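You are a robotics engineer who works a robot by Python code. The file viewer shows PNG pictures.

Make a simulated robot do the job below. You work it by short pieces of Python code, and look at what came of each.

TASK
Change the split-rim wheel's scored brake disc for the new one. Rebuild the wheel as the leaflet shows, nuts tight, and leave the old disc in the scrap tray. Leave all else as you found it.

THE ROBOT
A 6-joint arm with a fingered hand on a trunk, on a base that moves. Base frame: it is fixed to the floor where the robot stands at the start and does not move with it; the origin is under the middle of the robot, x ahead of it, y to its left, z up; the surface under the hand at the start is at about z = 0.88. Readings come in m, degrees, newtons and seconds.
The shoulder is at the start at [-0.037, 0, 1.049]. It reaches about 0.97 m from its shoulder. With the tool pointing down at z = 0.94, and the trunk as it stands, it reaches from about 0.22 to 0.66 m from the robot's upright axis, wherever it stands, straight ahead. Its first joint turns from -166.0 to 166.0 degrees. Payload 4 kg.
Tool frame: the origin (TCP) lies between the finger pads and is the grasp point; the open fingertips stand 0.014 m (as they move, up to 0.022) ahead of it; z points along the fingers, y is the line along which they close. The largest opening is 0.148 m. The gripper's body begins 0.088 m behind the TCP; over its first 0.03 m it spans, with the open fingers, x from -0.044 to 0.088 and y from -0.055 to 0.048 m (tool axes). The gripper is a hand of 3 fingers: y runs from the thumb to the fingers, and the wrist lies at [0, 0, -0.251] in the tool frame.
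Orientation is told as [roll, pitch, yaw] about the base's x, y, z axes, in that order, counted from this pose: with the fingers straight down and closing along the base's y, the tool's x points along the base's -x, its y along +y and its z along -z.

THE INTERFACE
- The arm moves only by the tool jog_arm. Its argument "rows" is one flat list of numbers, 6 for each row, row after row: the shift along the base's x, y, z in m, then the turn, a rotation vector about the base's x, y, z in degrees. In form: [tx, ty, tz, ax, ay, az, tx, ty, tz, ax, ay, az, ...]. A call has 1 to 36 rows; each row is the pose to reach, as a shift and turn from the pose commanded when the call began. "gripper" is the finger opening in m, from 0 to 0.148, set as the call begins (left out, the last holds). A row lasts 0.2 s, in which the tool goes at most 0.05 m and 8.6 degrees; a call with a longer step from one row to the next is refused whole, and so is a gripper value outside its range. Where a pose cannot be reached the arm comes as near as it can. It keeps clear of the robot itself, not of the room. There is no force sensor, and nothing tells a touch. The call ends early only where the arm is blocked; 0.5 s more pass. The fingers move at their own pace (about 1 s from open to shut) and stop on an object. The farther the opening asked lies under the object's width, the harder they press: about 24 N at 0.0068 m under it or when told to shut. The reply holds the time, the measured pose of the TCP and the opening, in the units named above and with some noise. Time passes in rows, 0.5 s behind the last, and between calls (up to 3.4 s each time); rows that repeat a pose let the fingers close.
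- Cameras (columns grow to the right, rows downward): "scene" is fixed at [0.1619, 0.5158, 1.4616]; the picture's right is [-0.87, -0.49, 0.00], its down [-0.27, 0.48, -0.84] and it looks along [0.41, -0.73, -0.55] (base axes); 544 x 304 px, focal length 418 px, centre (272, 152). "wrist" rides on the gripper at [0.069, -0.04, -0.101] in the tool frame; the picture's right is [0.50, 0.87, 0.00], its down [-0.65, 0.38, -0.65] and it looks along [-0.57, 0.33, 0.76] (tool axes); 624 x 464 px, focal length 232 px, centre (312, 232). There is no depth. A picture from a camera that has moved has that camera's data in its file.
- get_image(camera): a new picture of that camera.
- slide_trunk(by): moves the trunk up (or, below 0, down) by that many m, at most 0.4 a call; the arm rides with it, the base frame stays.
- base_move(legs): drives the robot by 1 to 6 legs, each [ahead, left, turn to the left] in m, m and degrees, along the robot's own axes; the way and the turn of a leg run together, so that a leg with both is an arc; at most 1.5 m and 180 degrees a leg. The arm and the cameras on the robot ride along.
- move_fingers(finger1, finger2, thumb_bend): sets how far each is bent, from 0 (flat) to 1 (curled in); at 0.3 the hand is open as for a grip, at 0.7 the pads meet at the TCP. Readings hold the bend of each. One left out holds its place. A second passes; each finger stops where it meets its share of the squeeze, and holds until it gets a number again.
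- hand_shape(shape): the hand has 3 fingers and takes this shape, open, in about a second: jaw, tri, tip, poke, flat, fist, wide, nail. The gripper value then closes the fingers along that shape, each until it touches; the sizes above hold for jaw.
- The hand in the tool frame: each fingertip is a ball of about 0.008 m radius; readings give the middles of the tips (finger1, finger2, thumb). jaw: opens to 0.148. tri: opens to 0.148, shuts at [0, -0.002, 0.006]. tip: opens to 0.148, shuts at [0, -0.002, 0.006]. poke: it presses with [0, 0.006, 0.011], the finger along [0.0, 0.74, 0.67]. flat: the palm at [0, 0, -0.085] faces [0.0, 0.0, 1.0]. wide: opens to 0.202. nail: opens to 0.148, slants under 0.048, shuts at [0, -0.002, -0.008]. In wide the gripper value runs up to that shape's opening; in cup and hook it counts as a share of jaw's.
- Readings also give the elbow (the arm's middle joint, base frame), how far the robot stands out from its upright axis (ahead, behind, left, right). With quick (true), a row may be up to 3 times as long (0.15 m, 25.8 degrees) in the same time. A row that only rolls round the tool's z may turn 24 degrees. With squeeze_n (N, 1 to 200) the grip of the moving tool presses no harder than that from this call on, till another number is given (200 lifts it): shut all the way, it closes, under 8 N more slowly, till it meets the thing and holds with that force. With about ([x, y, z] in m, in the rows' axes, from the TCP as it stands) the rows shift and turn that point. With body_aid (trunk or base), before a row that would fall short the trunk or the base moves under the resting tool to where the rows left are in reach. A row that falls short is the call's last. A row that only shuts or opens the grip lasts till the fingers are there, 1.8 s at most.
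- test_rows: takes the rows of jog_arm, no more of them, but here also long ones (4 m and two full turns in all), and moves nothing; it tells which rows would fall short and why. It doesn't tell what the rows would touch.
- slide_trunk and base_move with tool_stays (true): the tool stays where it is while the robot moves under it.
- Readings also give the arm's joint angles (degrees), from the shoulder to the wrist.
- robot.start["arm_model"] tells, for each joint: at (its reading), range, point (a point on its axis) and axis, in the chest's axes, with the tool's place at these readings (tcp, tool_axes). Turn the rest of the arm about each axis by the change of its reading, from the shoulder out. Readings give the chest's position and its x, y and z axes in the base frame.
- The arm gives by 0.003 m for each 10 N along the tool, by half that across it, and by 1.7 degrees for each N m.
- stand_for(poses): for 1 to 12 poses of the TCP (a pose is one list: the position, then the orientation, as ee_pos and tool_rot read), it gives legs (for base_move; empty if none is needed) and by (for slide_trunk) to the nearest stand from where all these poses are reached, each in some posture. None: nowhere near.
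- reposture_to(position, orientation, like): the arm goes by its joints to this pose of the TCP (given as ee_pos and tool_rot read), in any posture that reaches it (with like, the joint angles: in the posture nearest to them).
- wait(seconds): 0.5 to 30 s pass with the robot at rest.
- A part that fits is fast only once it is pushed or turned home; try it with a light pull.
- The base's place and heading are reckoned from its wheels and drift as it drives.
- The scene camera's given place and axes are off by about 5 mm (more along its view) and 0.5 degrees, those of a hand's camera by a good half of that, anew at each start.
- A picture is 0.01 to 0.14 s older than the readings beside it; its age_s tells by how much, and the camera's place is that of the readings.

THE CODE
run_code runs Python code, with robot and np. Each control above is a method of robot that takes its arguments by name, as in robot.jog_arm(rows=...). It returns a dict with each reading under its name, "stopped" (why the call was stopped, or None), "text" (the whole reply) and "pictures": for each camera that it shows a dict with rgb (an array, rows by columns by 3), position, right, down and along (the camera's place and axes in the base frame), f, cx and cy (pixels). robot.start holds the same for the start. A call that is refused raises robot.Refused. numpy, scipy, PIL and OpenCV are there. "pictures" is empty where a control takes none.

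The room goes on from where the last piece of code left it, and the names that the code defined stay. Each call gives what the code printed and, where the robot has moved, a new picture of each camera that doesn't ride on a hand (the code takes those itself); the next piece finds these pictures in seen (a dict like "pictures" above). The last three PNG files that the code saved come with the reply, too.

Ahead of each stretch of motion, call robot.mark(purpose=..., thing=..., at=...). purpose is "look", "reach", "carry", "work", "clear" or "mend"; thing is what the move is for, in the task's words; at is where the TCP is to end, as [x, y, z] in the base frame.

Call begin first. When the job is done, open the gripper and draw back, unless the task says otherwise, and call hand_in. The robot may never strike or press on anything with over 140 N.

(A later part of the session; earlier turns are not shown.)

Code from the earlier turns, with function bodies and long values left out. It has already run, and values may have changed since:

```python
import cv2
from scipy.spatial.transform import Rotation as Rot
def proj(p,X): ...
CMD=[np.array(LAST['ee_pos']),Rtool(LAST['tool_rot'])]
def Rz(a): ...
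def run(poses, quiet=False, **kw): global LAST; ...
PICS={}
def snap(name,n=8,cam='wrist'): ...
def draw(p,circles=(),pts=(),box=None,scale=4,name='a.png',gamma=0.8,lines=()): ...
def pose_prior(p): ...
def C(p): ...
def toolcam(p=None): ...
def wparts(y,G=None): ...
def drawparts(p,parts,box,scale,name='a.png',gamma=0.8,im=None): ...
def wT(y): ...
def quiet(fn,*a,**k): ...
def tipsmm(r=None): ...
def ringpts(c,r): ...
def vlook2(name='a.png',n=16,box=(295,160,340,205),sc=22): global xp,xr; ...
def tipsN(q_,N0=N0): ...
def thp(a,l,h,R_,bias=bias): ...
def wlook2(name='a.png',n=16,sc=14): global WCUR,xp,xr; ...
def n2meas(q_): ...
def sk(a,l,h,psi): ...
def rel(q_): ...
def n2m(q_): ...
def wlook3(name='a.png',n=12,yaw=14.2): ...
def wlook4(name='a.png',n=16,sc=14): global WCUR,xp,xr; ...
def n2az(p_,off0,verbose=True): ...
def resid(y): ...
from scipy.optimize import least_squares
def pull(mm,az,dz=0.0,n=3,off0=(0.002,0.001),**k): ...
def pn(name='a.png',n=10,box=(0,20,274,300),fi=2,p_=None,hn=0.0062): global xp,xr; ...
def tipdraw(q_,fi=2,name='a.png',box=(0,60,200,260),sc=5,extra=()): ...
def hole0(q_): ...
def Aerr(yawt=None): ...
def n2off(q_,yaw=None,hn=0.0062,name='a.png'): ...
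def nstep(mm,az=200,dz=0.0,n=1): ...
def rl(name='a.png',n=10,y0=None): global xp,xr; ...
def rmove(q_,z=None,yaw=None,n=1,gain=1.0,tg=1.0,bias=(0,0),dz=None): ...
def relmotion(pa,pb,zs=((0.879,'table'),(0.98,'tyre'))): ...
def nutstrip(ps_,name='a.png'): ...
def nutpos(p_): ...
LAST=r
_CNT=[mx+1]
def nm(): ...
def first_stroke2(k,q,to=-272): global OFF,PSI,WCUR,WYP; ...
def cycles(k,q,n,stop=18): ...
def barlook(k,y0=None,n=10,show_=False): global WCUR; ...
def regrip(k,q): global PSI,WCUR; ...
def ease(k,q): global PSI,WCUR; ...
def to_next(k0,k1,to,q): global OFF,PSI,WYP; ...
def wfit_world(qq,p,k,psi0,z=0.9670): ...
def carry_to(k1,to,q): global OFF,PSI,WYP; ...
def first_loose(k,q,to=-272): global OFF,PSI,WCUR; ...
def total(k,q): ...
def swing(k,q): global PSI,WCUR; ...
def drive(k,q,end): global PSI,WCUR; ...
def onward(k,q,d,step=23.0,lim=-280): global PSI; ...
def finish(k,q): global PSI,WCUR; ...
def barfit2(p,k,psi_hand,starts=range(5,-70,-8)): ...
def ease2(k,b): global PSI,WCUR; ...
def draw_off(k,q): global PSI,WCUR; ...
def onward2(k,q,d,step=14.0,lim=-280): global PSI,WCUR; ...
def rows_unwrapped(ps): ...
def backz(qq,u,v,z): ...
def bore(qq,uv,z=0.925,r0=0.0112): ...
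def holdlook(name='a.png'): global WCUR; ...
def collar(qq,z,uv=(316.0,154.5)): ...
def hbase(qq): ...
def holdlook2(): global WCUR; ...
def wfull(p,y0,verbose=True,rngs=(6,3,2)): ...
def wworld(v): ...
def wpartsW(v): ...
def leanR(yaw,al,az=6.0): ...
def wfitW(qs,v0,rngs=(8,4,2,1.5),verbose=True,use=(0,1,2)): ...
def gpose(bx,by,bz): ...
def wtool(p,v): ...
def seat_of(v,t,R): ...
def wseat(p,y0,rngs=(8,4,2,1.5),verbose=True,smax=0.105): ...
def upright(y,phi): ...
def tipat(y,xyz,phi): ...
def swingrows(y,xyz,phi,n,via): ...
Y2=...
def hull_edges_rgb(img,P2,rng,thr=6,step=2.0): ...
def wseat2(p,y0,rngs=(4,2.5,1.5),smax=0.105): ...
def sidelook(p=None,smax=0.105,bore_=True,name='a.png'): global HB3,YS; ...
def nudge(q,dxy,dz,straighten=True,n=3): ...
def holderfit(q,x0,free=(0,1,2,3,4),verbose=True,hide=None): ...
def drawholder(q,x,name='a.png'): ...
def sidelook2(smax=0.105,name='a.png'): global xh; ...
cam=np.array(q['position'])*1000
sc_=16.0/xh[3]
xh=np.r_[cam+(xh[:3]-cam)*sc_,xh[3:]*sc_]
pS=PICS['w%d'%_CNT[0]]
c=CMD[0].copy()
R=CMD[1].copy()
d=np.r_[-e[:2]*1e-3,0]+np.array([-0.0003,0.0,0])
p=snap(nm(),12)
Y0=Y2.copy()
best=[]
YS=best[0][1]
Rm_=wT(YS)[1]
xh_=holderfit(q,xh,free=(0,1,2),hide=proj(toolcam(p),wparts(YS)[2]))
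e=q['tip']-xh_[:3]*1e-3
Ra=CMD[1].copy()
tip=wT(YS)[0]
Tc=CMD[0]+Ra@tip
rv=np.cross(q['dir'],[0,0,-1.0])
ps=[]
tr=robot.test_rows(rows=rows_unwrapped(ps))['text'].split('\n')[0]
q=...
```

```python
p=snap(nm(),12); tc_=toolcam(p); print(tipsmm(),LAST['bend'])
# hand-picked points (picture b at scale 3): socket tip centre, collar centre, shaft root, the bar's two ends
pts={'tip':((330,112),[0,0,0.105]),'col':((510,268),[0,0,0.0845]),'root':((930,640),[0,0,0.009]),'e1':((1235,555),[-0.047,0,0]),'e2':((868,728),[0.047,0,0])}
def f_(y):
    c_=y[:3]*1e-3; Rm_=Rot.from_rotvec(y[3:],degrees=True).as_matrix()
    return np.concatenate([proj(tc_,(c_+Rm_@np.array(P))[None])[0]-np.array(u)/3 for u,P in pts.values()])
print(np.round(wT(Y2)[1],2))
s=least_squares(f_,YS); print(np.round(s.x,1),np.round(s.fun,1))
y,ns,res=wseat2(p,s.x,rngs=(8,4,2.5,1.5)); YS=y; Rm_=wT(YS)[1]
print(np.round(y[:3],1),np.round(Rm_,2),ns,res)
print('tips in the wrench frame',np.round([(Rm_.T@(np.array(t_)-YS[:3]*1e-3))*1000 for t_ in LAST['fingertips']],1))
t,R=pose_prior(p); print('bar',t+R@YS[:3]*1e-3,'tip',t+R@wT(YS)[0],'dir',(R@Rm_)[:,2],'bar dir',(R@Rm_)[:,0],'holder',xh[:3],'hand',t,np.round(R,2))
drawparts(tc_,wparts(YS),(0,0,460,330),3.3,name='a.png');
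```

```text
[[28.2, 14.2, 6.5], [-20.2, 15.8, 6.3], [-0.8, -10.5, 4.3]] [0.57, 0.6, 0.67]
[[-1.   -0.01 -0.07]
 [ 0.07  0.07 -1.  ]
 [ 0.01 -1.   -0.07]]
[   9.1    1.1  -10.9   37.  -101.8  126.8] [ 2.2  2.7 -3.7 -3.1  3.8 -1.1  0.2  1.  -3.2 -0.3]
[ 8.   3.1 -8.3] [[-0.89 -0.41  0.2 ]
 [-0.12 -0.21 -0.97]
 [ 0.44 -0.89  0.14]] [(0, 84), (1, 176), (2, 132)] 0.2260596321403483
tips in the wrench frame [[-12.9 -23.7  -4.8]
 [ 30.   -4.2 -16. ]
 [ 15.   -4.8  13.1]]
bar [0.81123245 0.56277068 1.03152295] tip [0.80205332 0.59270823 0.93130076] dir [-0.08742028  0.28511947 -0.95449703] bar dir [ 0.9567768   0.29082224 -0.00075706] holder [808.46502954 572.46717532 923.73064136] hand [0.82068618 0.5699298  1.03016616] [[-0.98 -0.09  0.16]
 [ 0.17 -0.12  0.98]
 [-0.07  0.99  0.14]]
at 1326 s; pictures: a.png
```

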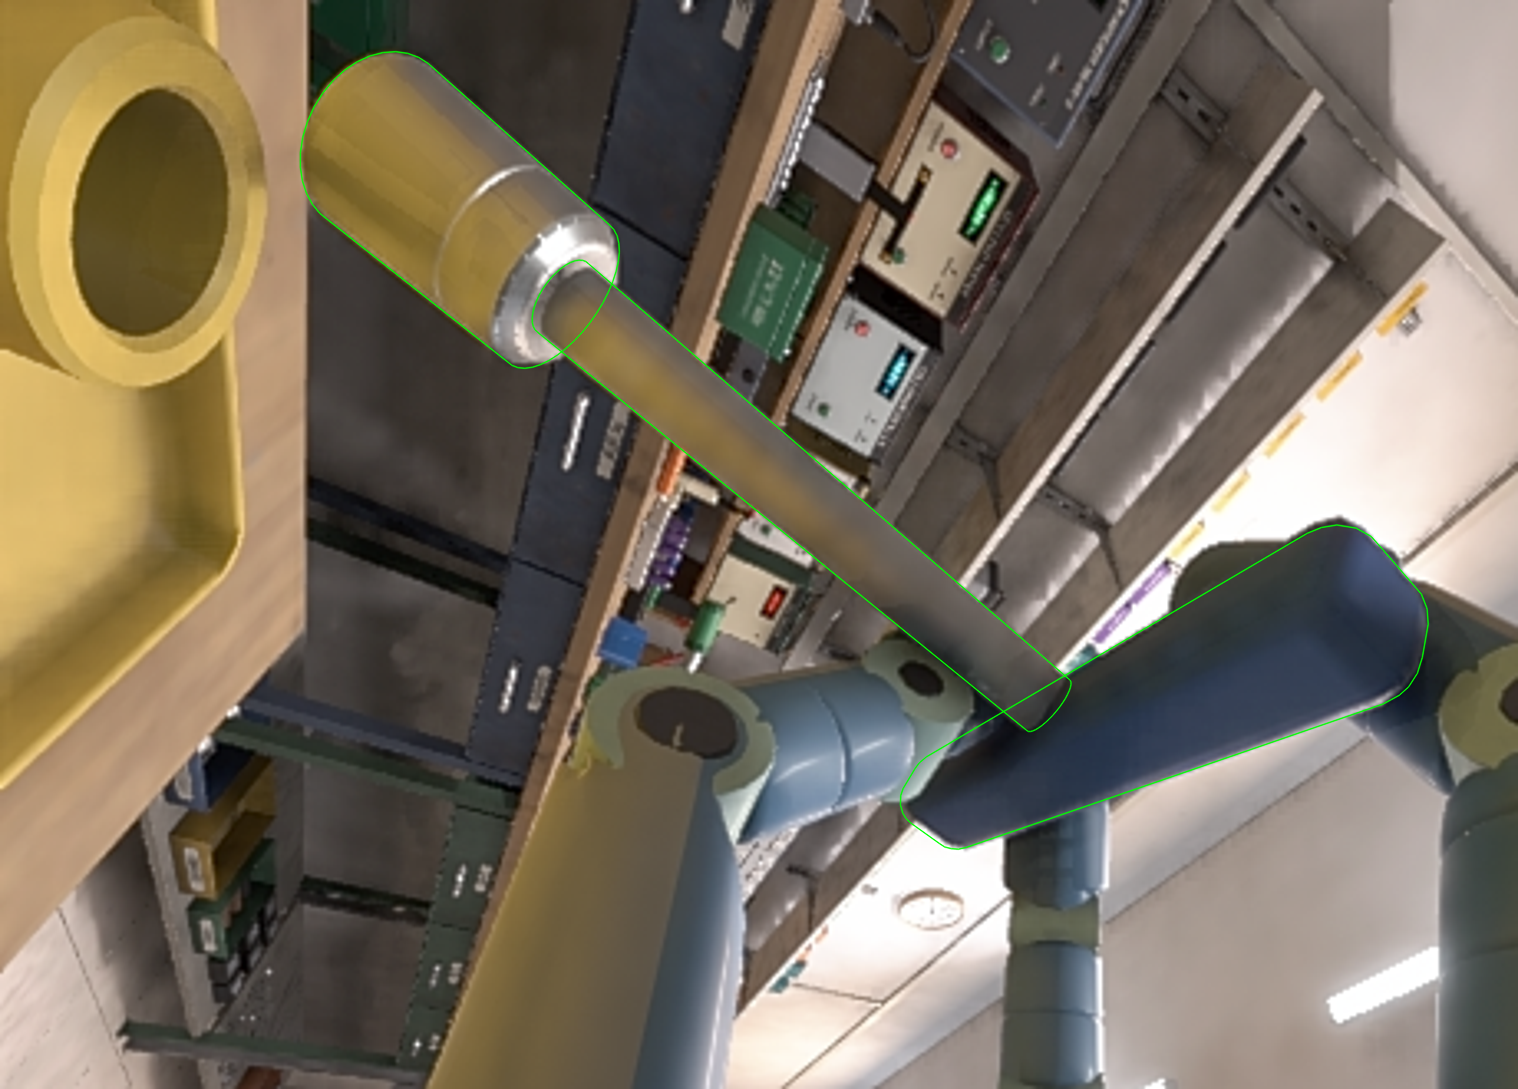

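```python
q=quiet(sidelook,p,bore_=False,name=None); xh=holderfit(q,xh,free=(0,1,2))
def realign(q,h,n=6,**kw):
    e=q['tip']-xh[:3]*1e-3; print('tip-holder',np.round(e*1000,1),'lean',np.round(np.degrees(q['dir'][:2]),1),np.round(YS[:3],1))
    Ra=CMD[1].copy(); tip=wT(YS)[0]; Tc=CMD[0]+Ra@tip; rv=np.cross(q['dir'],[0,0,-1.0]); rv*=np.arcsin(np.linalg.norm(rv))/max(np.linalg.norm(rv),1e-9); ps=[]
    w=np.sin(np.linspace(0.5,np.pi-0.4,n)); f=np.cumsum(w)/w.sum()
    for a in f:
        R_=Rot.from_rotvec(rv*a).as_matrix()@Ra; ps.append((Tc+np.r_[-e[:2]*a,(h-e[2])*a*a]-R_@tip,R_))
    tr=robot.test_rows(rows=rows_unwrapped(ps))['text'].split('\n')[0]
    if 'would fall short' in tr: print(tr); return None
    return run(ps,quiet=True,**kw)
r=realign(q,0.0045,squeeze_n=4)
p=snap(nm(),12); print(tipsmm(),LAST['bend'])
y,ns,res=wseat2(p,YS,rngs=(12,7,4,2.5,1.5)); print(np.round(y[:3],1),np.round(wT(y)[1][:,2],3),ns,res)
drawparts(toolcam(p),wparts(y),(0,0,460,330),3.3,name='a.png');
```

```text
holder [808.41 572.4  923.78  16.     1.08  10.71] [60, 60, 49] 16 res 0.15
tip-holder [-6.4 20.3  7.5] lean [-5.  16.3] [ 8.   3.1 -8.3]
   err mm [ 0.2 -0.4  0.3] deg [-0.1  0.1 -0.1] w 0.0219
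[[25.0, 16.0, 5.9], [-21.0, 15.1, 7.2], [-0.1, -12.8, 6.2]] [0.59, 0.6, 0.67]
[ 11.9  -1.5 -16.9] [ 0.175 -0.964  0.2  ] [(0, 42), (1, 79), (2, 89)] 0.47253448928175334
at 1328 s; pictures: scene, a.png
```

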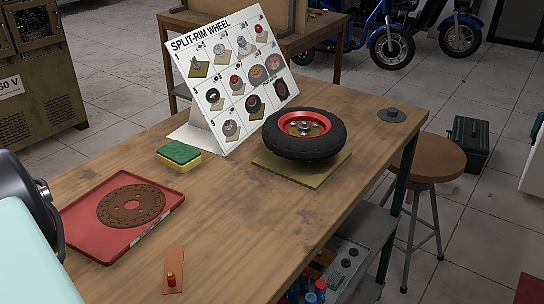

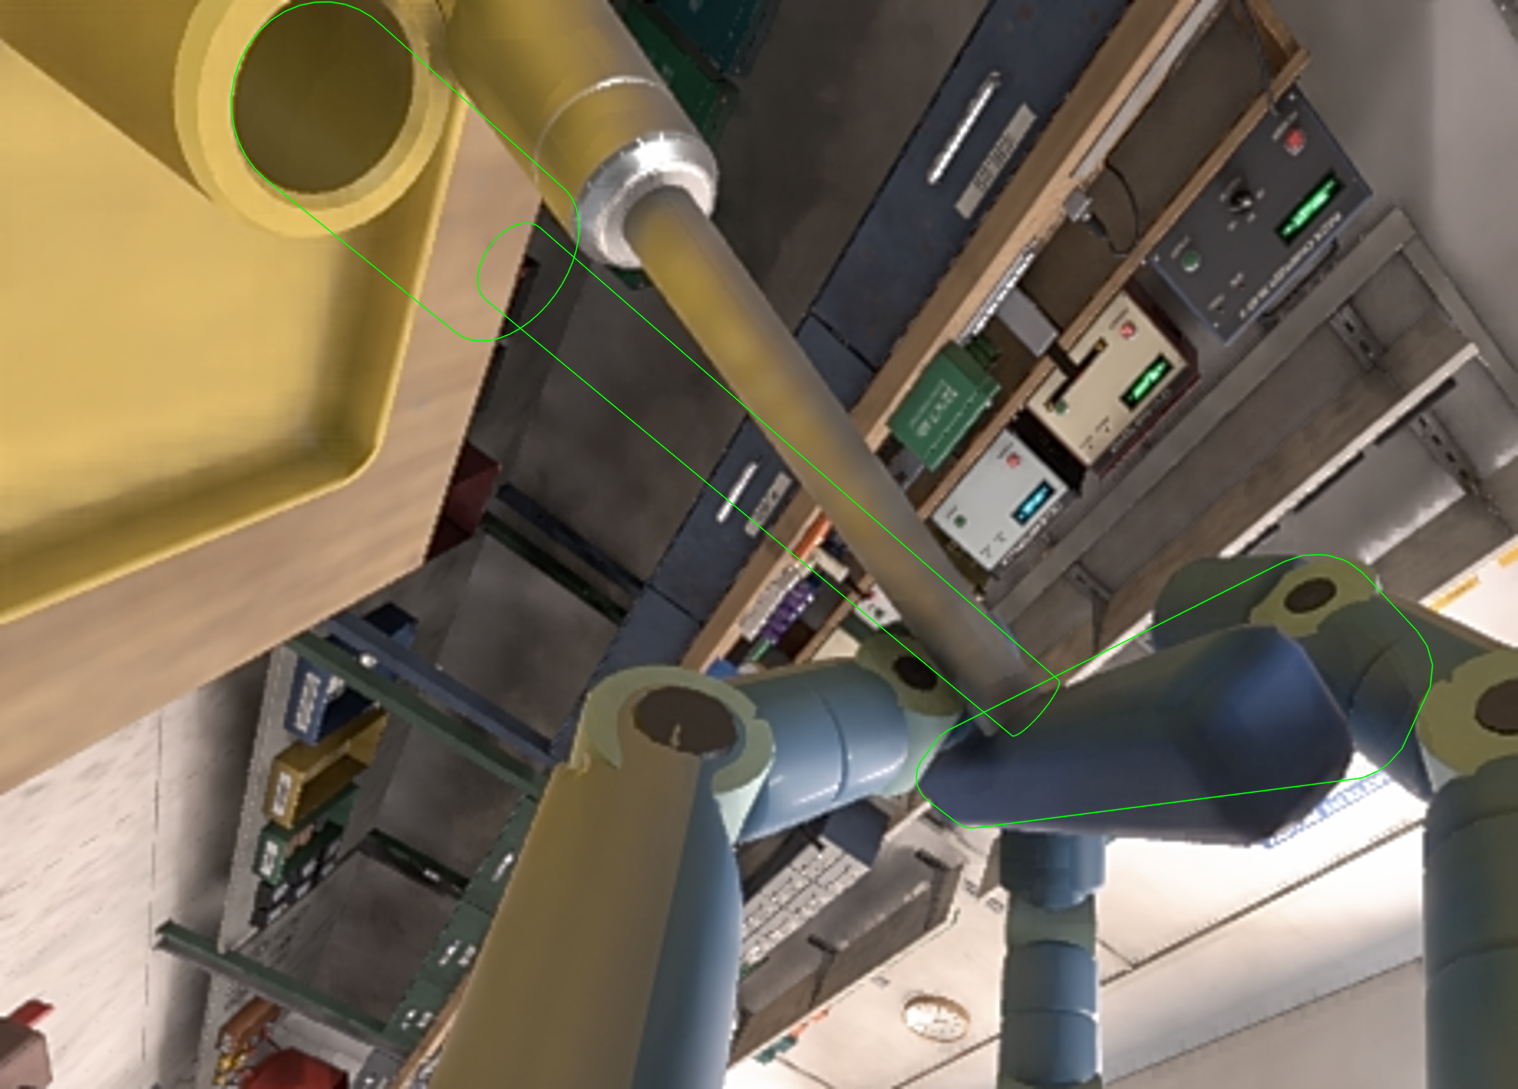

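```python
tc_=toolcam(p)
pts={'col':((650,205),[0,0,0.0845]),'ring':((622,150),[0,0,0.091]),'root':((1015,715),[0,0,0.009]),'e1':((1265,735),[-0.047,0,0]),'e2':((955,775),[0.047,0,0])}
def f2_(y):
    c_=y[:3]*1e-3; Rm_=Rot.from_rotvec(y[3:],degrees=True).as_matrix()
    return np.concatenate([proj(tc_,(c_+Rm_@np.array(P))[None])[0]-np.array(u)/3.3 for u,P in pts.values()])
s=least_squares(f2_,YS); print(np.round(s.x,1),np.round(s.fun,1))
best=[]
for i in range(10):
    y0=s.x+np.random.RandomState(i).randn(6)*[1.5,1.5,1.5,2,2,2]*(i>0)
    try: y,ns,res=wseat2(p,y0,rngs=(8,4,2.5,1.5)); best.append((sum(n for _,n in ns)/(0.3+res),y,ns,res))
    except Exception as e: pass
best.sort(key=lambda b:-b[0])
for b in best[:4]: print(np.round(b[1][:3],1),np.round(wT(b[1])[1][:,2],3),b[2],round(b[3],2))
YS=best[0][1]; Rm_=wT(YS)[1]
print('tips in the wrench frame',np.round([(Rm_.T@(np.array(t_)-YS[:3]*1e-3))*1000 for t_ in LAST['fingertips']],1))
t,R=pose_prior(p); print('bar',t+R@YS[:3]*1e-3,'tip',t+R@wT(YS)[0],'dir',(R@Rm_)[:,2],'bar dir',(R@Rm_)[:,0],'holder',xh[:3],'hand',t,np.round(R,2))
drawparts(tc_,wparts(YS),(0,0,460,330),3.3,name='a.png');
```

```text
[  6.9  -3.2 -17.   50.5 -74.2 131.7] [ 1.3 -0.6 -1.1  0.7 -1.  -0.9  0.3  0.3  0.3  0.3]
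[  7.6  -3.5 -17.6] [ 0.335 -0.861  0.382] [(0, 71), (1, 192), (2, 71)] 0.2
[  7.5  -3.5 -17.4] [ 0.336 -0.861  0.381] [(0, 69), (1, 191), (2, 72)] 0.2
[  7.5  -3.5 -17.5] [ 0.336 -0.861  0.381] [(0, 70), (1, 192), (2, 71)] 0.21
[  7.5  -3.5 -17.5] [ 0.336 -0.861  0.381] [(0, 69), (1, 191), (2, 72)] 0.2
tips in the wrench frame [[  3.3 -34.9  -2. ]
 [ 38.1  -8.2 -16.1]
 [ 21.6  -5.7  14.5]]
bar [0.81010959 0.5621273  1.0271413 ] tip [0.79850138 0.59101587 0.92686319] dir [-0.11055445  0.27512929 -0.95502963] bar dir [0.82015593 0.56800158 0.06869105] holder [808.41285851 572.4011403  923.77584893] hand [0.81964457 0.57891414 1.02966732] [[-0.97 -0.18  0.16]
 [ 0.13  0.16  0.98]
 [-0.2   0.97 -0.14]]
at 1328 s; pictures: a.png
```

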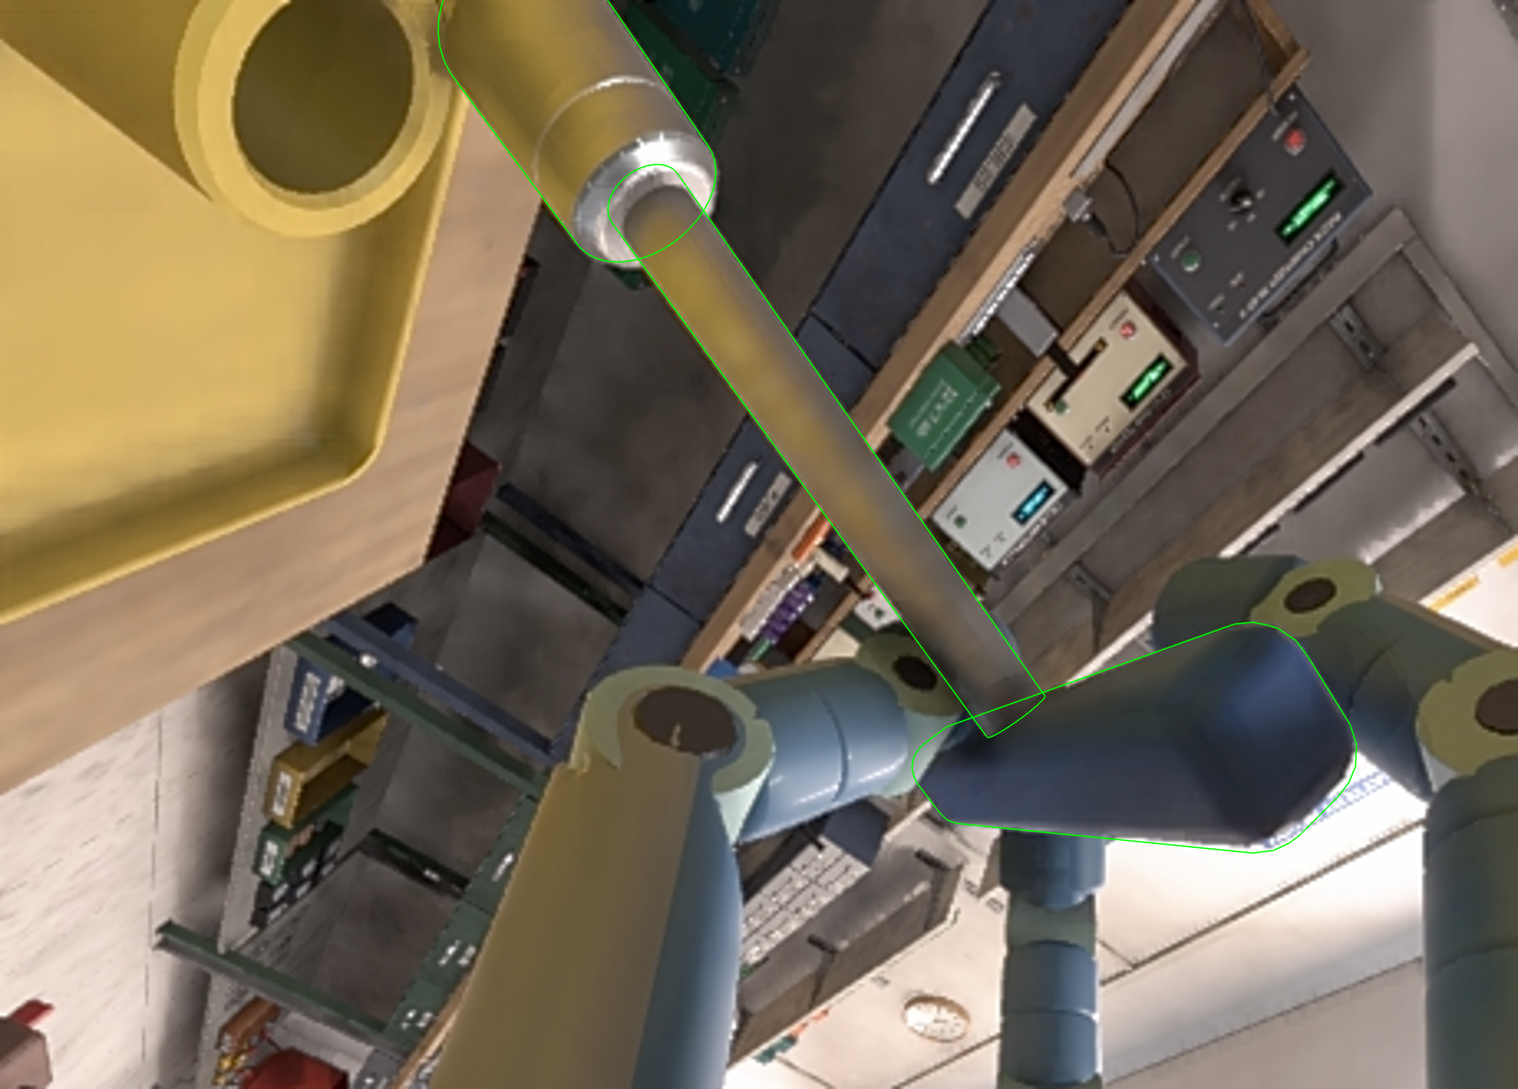

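```python
q=quiet(sidelook,p,bore_=False,name=None); YS=best[0][1]; t,R=pose_prior(p)
xh=holderfit(q,xh,free=(0,1,2)); e=q['tip']-xh[:3]*1e-3; u_=q['dir'][:2]/np.linalg.norm(q['dir'][:2]); print(e,u_)
d=np.r_[0.0035*u_-e[:2],0]; c=CMD[0].copy(); R=CMD[1].copy()
r=run([(c+d*a+[0,0,z_],R) for a,z_ in ((0.08,0.0008),(0.25,0.0012),(0.48,0.001),(0.72,0.0),(0.9,-0.001),(1.0,-0.0015))],quiet=True)
def loosefit(p,y0,n=8):
    best=[]
    for i in range(n):
        y_=np.array(y0)+np.random.RandomState(i).randn(6)*[2,2,2,4,4,4]*(i>0)
        try: y,ns,res=wseat2(p,y_,rngs=(12,7,4,2.5,1.5)); best.append((sum(n for _,n in ns)/(0.3+res),y,ns,res))
        except Exception as e: pass
    best.sort(key=lambda b:-b[0]); y=best[0][1]; Rm_=wT(y)[1]; t,R=pose_prior(p)
    print('seat',np.round(y[:3],1),best[0][2],round(best[0][3],2),'tips in wrench frame',np.round([(Rm_.T@(np.array(t_)-y[:3]*1e-3))*1000 for t_ in LAST['fingertips']],1).tolist())
    print('bar',np.round(t+R@y[:3]*1e-3,4),'tip-holder',np.round((t+R@wT(y)[0])*1000-xh[:3],1),'dir',np.round((R@Rm_)[:,2],3),'bar dir',np.round((R@Rm_)[:,0],2))
    drawparts(toolcam(p),wparts(y),(0,0,460,330),3.3,name='a.png'); return y
p=snap(nm(),10); Yn=loosefit(p,YS)
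```

```text
holder [809.37 571.77 923.21  16.     1.08  10.71] [41, 58, 28] 60 res 0.11
[-0.01085956  0.01925641  0.0036489 ] [-0.37342415  0.92766072]
   err mm [-0.3 -0.2  0.7] deg [-0.1  0.2 -0.1] w 0.0219
seat [  9.7  -5.9 -19.8] [(0, 27), (1, 197), (2, 54)] 0.13 tips in wrench frame [[7.1, -36.2, -3.1], [41.8, -9.3, -16.6], [24.4, -6.5, 13.4]]
bar [0.8169 0.5444 1.0237] tip-holder [-2.6  4.7  1.1] dir [-0.096  0.306 -0.947] bar dir [0.82 0.57 0.1 ]
at 1330 s; pictures: scene, a.png
```

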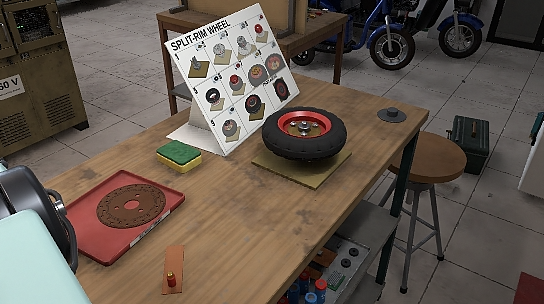

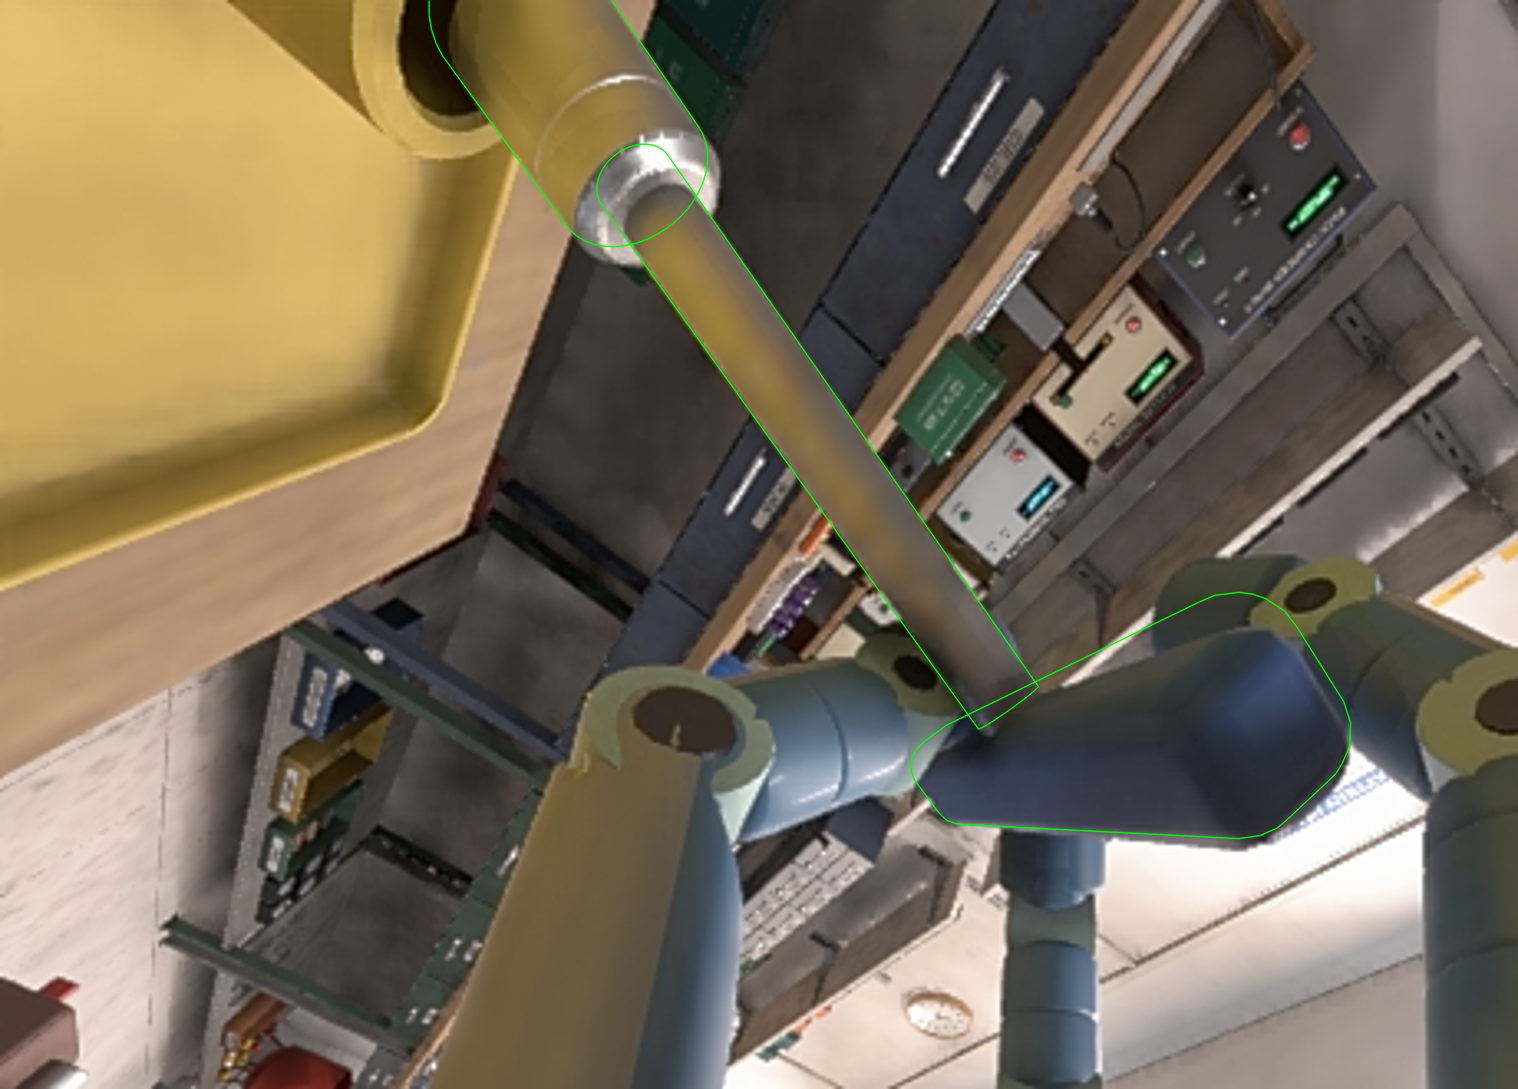

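```python
def look3(name='a.png'):
    """tip against the holder with the seat kept as it is; the outline shows whether it still holds"""
    global xh
    p=snap(nm(),10); q=C(p); tc_=toolcam(p); tip,Rm_=wT(YS)
    Aq=np.c_[q['right'],q['down'],q['along']]; At=np.c_[tc_['right'],tc_['down'],tc_['along']]; Rw=Aq@At.T; tw=np.array(q['position'])-Rw@np.array(tc_['position'])
    q['tip']=tw+Rw@tip; q['dir']=Rw@Rm_[:,2]; q['tcp'],q['R']=pose_prior(p)
    try: xn=holderfit(q,xh,free=(0,1,2),hide=proj(tc_,wparts(YS)[2]))
    except Exception as e: xn=xh; print('no holder fit')
    print('tip-holder (new fit)',np.round(q['tip']*1000-xn[:3],1),'(old)',np.round(q['tip']*1000-xh[:3],1),'dir',np.round(q['dir'],3),'cmd-prior',np.round((CMD[0]-q['tcp'])*1000,1),tipsmm())
    q['xn']=xn; box=(40,0,440,280); sc=3.8; im=draw(q,box=box,scale=sc,name=None)
    for r_,dz,col in ((xn[5],xn[4],(255,0,0)),(xn[3],xn[4],(0,0,255))):
        for u in (proj(q,np.array(ringpts(np.r_[xn[:2],xn[2]-dz]*1e-3,r_*1e-3)))-box[:2])*sc: cv2.circle(im,tuple(np.round(u).astype(int)),2,col,-1)
    drawparts(tc_,wparts(YS),box,sc,im=im,name=name); return q
q=look3('b.png')
e=q['tip']-(0.5*xh[:3]+0.5*q['xn'][:3])*1e-3; u3=np.r_[u_,0]; print(e)
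if np.abs(e[:2]-0.0035*u_).max()<0.003:
    c=CMD[0].copy(); R=CMD[1].copy(); base=c-e
    r=run([(base+dl*1e-3*u3+[0,0,h*1e-3],R) for dl,h in ((3.2,0.8),(2.6,-0.3),(1.4,-1.2),(0.2,-2.0),(-0.8,-2.8),(-0.8,-3.8))],quiet=True)
    q=look3()
```

```text
holder [809.35 572.79 923.17  16.     1.08  10.71] [17, 15, 19] 37 res 0.09
tip-holder (new fit) [-2.2  2.6  2.7] (old) [-2.2  3.7  2.7] dir [-0.112  0.274 -0.955] cmd-prior [-0.   0.  -0.2] [[25.0, 16.0, 5.9], [-21.0, 15.1, 7.2], [-0.1, -12.8, 6.2]]
[-0.00223618  0.00314412  0.00271146]
   err mm [-0.7  0.5 -0.2] deg [-0.1  0.1 -0.1] w 0.0219
  holder [803.92 564.3  927.82  16.     1.08  10.71] [0, 3, 13] 47 res 0.02
tip-holder (new fit) [ 5.   6.9 -8.8] (old) [-0.4 -0.5 -4.1] dir [-0.11   0.274 -0.955] cmd-prior [0.9 0.3 0.1] [[25.0, 16.0, 5.9], [-21.0, 15.1, 7.2], [-0.1, -12.8, 6.2]]
at 1331 s; pictures: scene, b.png, a.png
```

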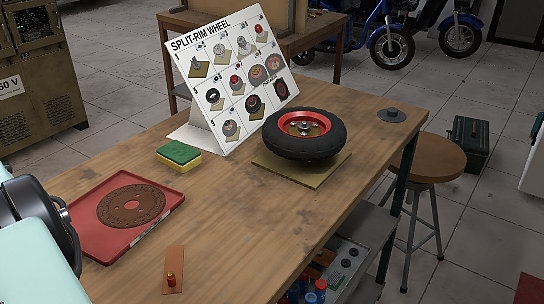

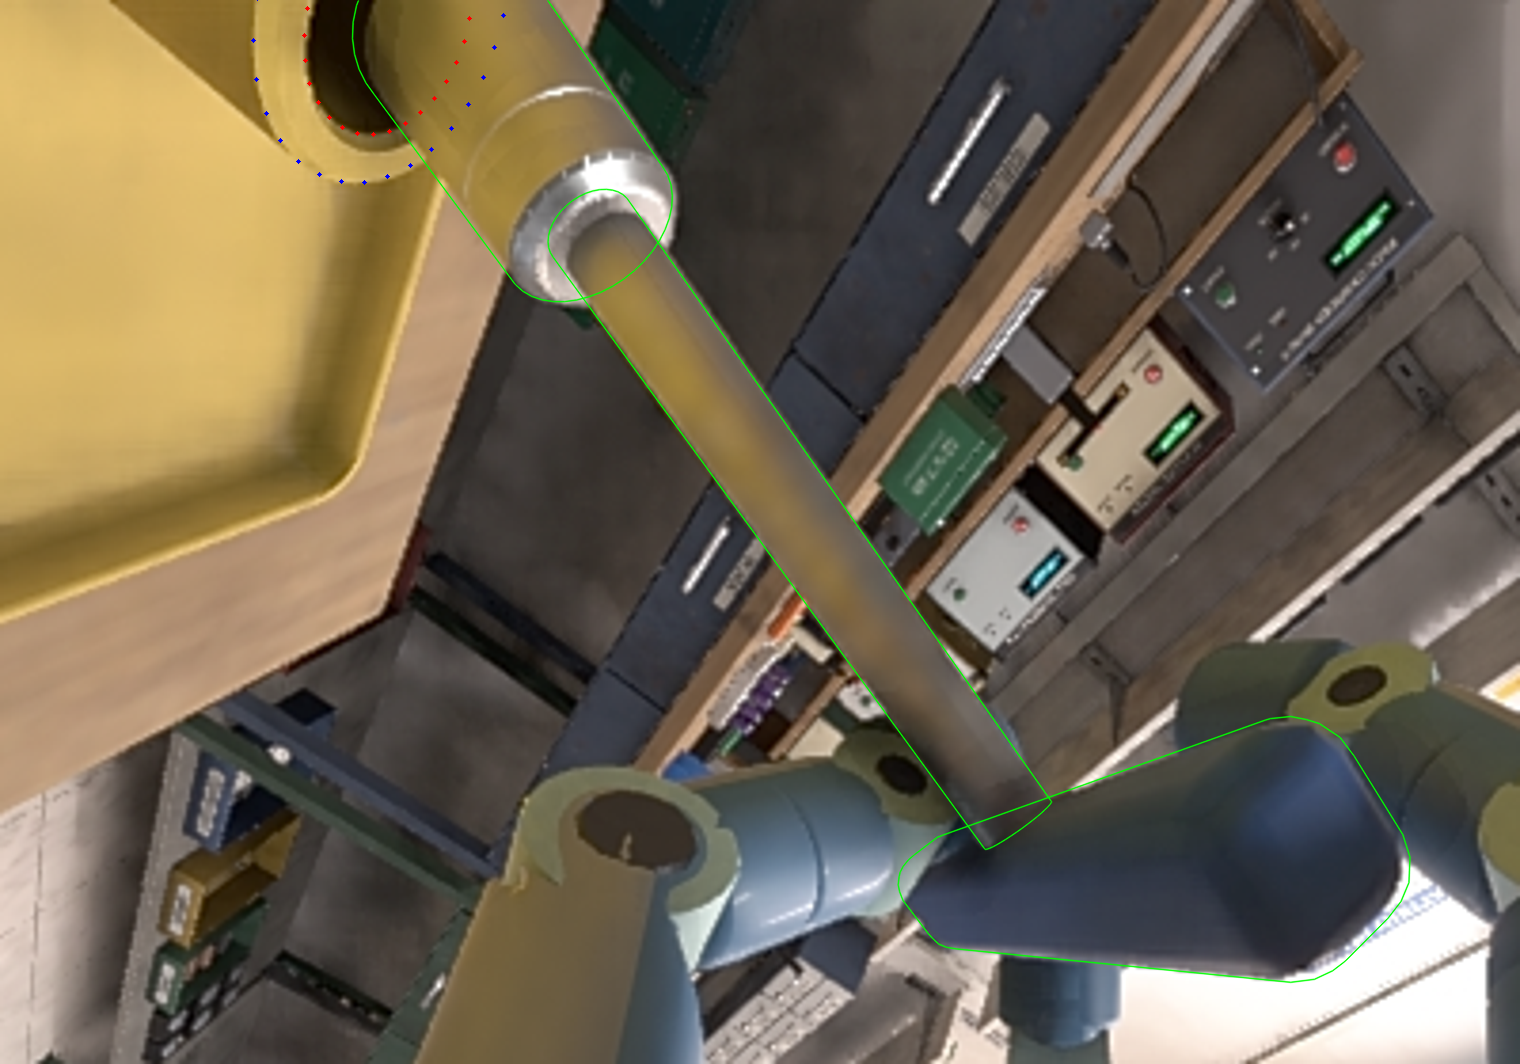

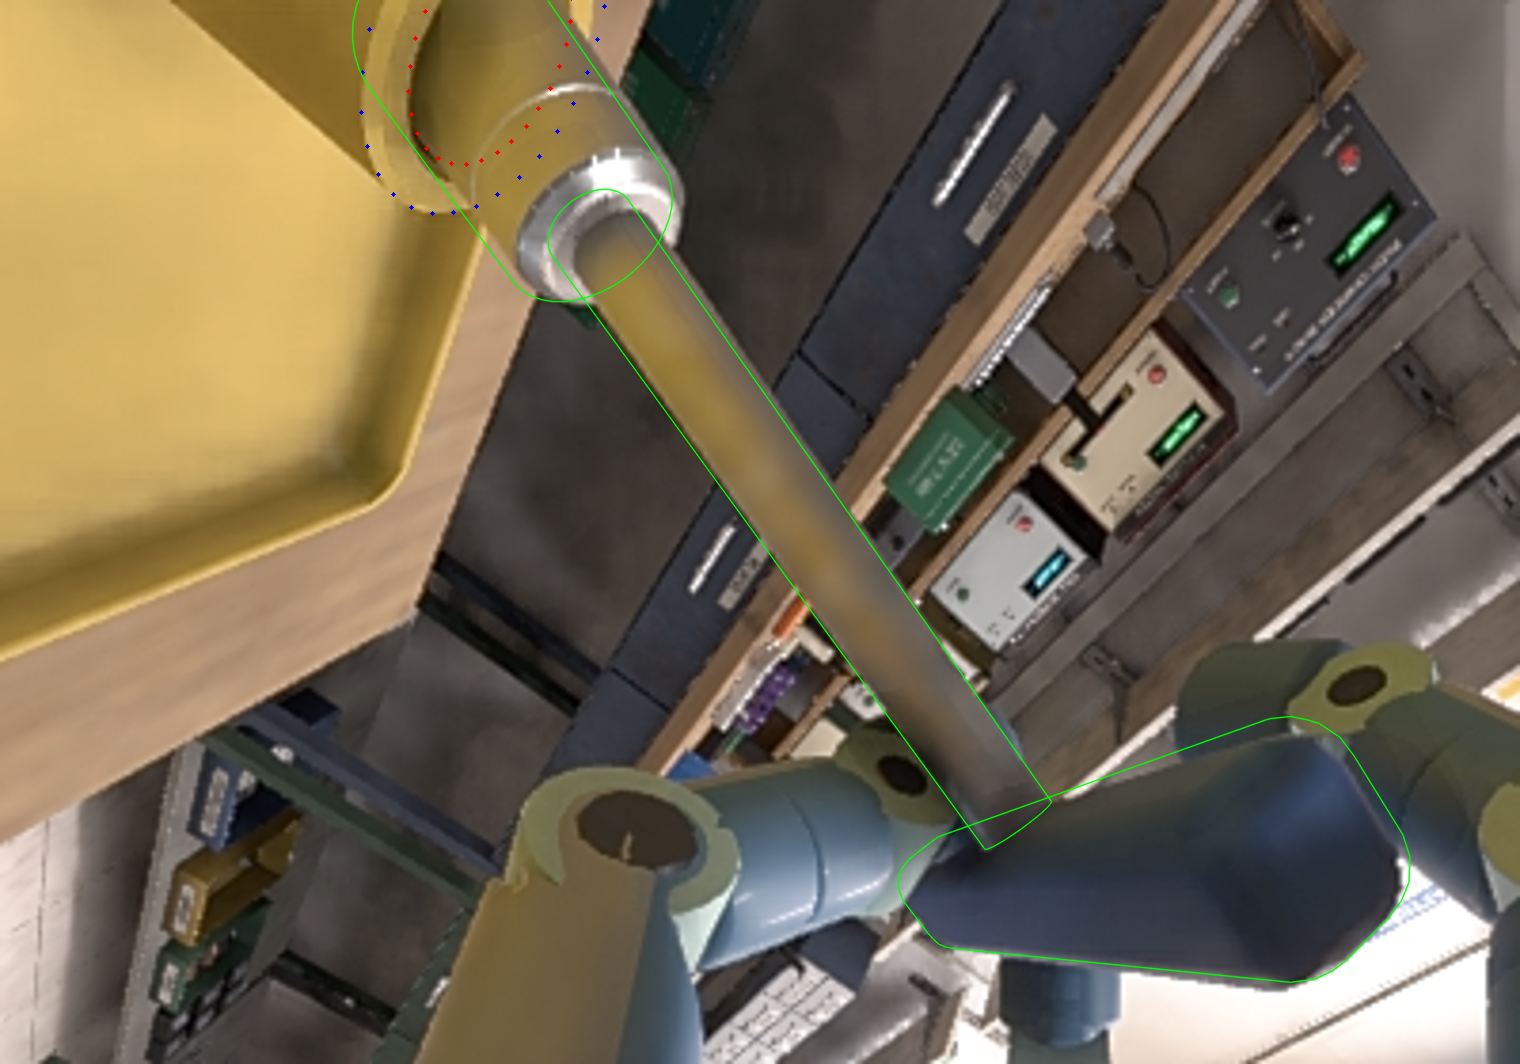

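```python
Ra=CMD[1].copy(); tip,Rm_=wT(YS); dW=Ra@Rm_[:,2]; Tc=CMD[0]+Ra@tip; Pv=Tc-dW*0.004/abs(dW[2])+0.0006*u3; rv=np.cross(dW,[0,0,-1.0]); rv*=np.arcsin(np.linalg.norm(rv))/np.linalg.norm(rv); ps=[]
for a,dep in ((0.06,4.3),(0.2,4.8),(0.38,5.6),(0.58,7.0),(0.77,8.8),(0.92,11),(1.0,14),(1.0,17)):
    R_=Rot.from_rotvec(rv*a).as_matrix()@Ra; d_=R_@Rm_[:,2]; ps.append((Pv+d_*dep*1e-3-R_@tip,R_))
tr=robot.test_rows(rows=rows_unwrapped(ps+[(ps[-1][0]-[0,0,0.024],ps[-1][1])]))['text'].split('\n')[0]; print(tr)
if 'would fall short' not in tr:
    r=run(ps,quiet=True)
    q=look3()
```

```text
every row is in reach
   err mm [-0.6  0.3  0.2] deg [-0.1  0.  -0.1] w 0.0226
  holder [809.36 572.49 923.71  16.     1.08  10.71] [0, 4, 28] 86 res 0.10
tip-holder (new fit) [ -0.4  -1.4 -17.3] (old) [ -0.4  -0.7 -16.8] dir [-0. -0. -1.] cmd-prior [ 1.1 -0.1 -0.3] [[25.0, 16.0, 5.9], [-20.0, 14.4, 6.7], [0.8, -13.7, 5.5]]
at 1333 s; pictures: scene, a.png
```

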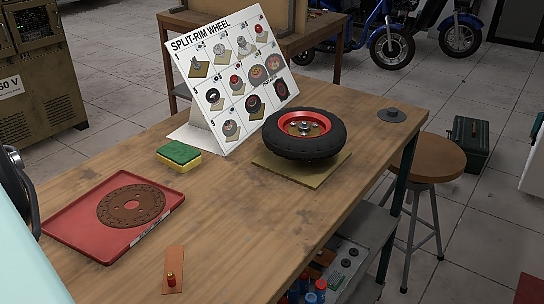

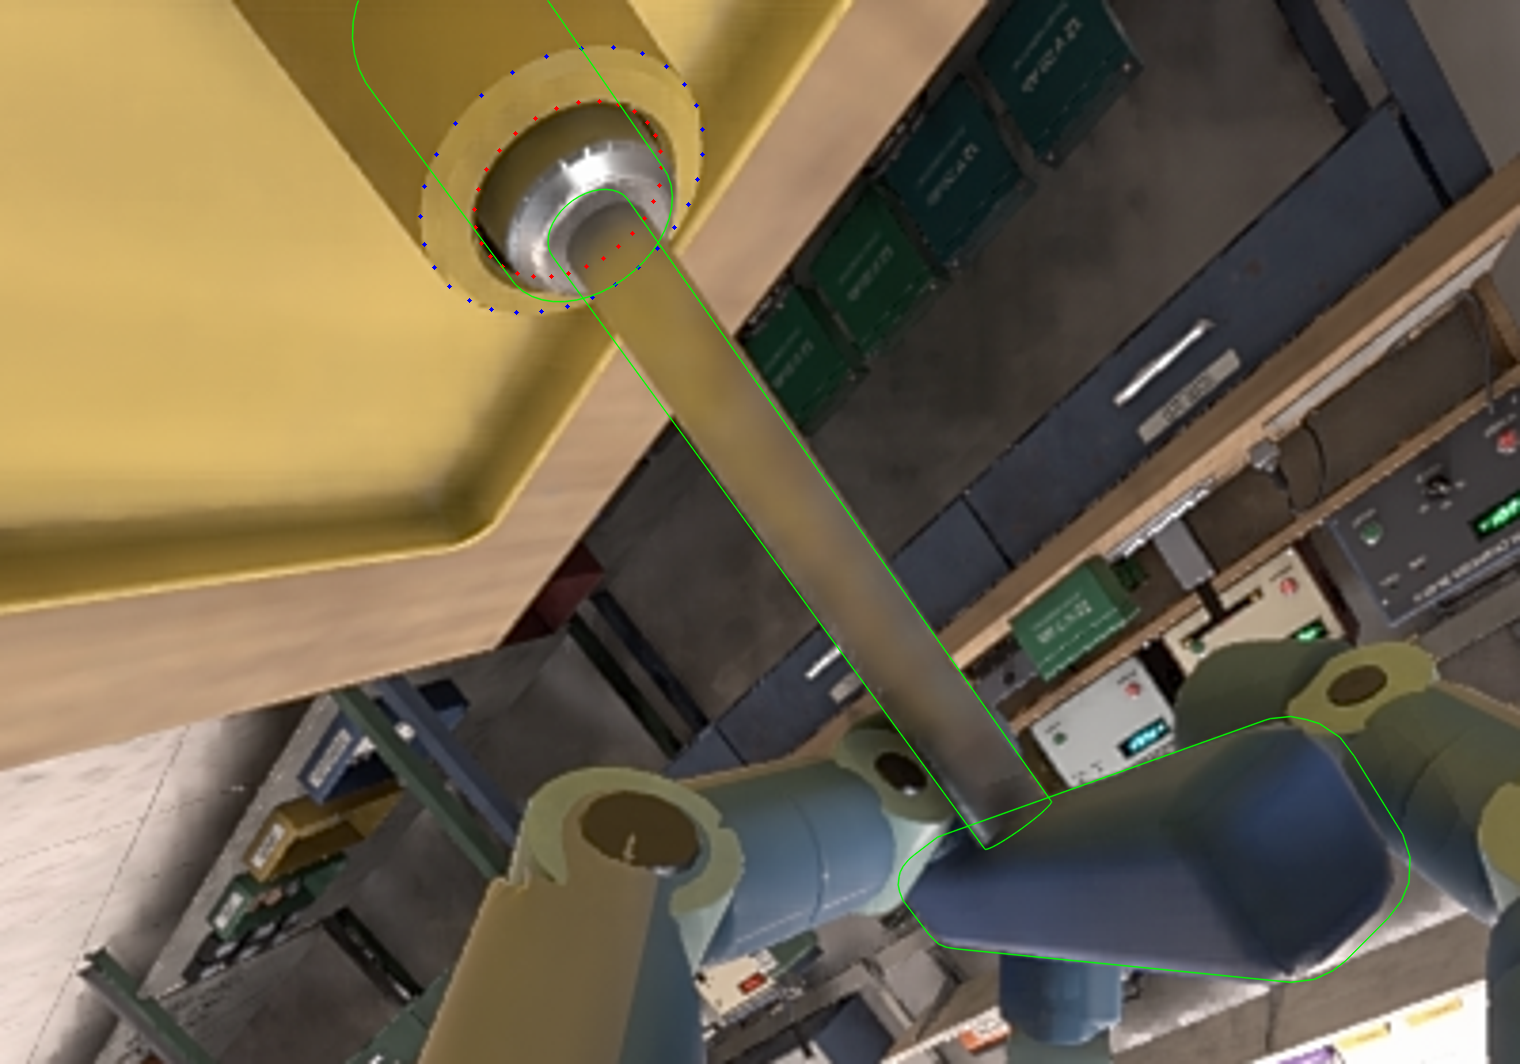

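```python
Ra=CMD[1].copy(); tip,Rm_=wT(YS); Tc=CMD[0]+Ra@tip; bd=Ra@Rm_[:,0]; az=np.degrees(np.arctan2(bd[1],bd[0])); dpsi=-5.6-az; print(az,dpsi); ps=[]
for a,b in ((0.04,0.15),(0.16,0.35),(0.34,0.55),(0.53,0.72),(0.72,0.85),(0.88,0.94),(0.97,0.99),(1.0,1.0)):
    R_=Rz(dpsi*a)@Ra; ps.append((Tc-[0,0,0.0228*b]-R_@tip,R_))
tr=robot.test_rows(rows=rows_unwrapped(ps))['text'].split('\n')[0]; print(tr)
if 'would fall short' not in tr:
    r=run(ps,quiet=True)
    q=look3(); print(LAST['joint angles'],np.round(CMD[1],2),CMD[0])
```

```text
35.317989107301905 -40.917989107301906
every row is in reach
   err mm [-0.3  0.3 -0.3] deg [0.  0.3 0.1] w 0.0227
  holder [809.95 572.56 923.89  16.     1.08  10.71] [60, 40, 41] 145 res 0.10
tip-holder (new fit) [ -0.7  -1.9 -40.4] (old) [ -0.1  -1.1 -39.7] dir [-0.004  0.001 -1.   ] cmd-prior [ 0.5  0.6 -0.1] [[25.0, 16.0, 5.9], [-21.7, 15.5, 7.3], [0.5, -14.3, 6.7]]
[11.0, 44.9, 0.0, 98.6, 116.0, 50.6, -170.5] [[-0.67  0.06  0.74]
 [ 0.66  0.5   0.56]
 [-0.34  0.86 -0.38]] [0.82840557 0.57773415 0.98720894]
at 1335 s; pictures: scene, a.png
```

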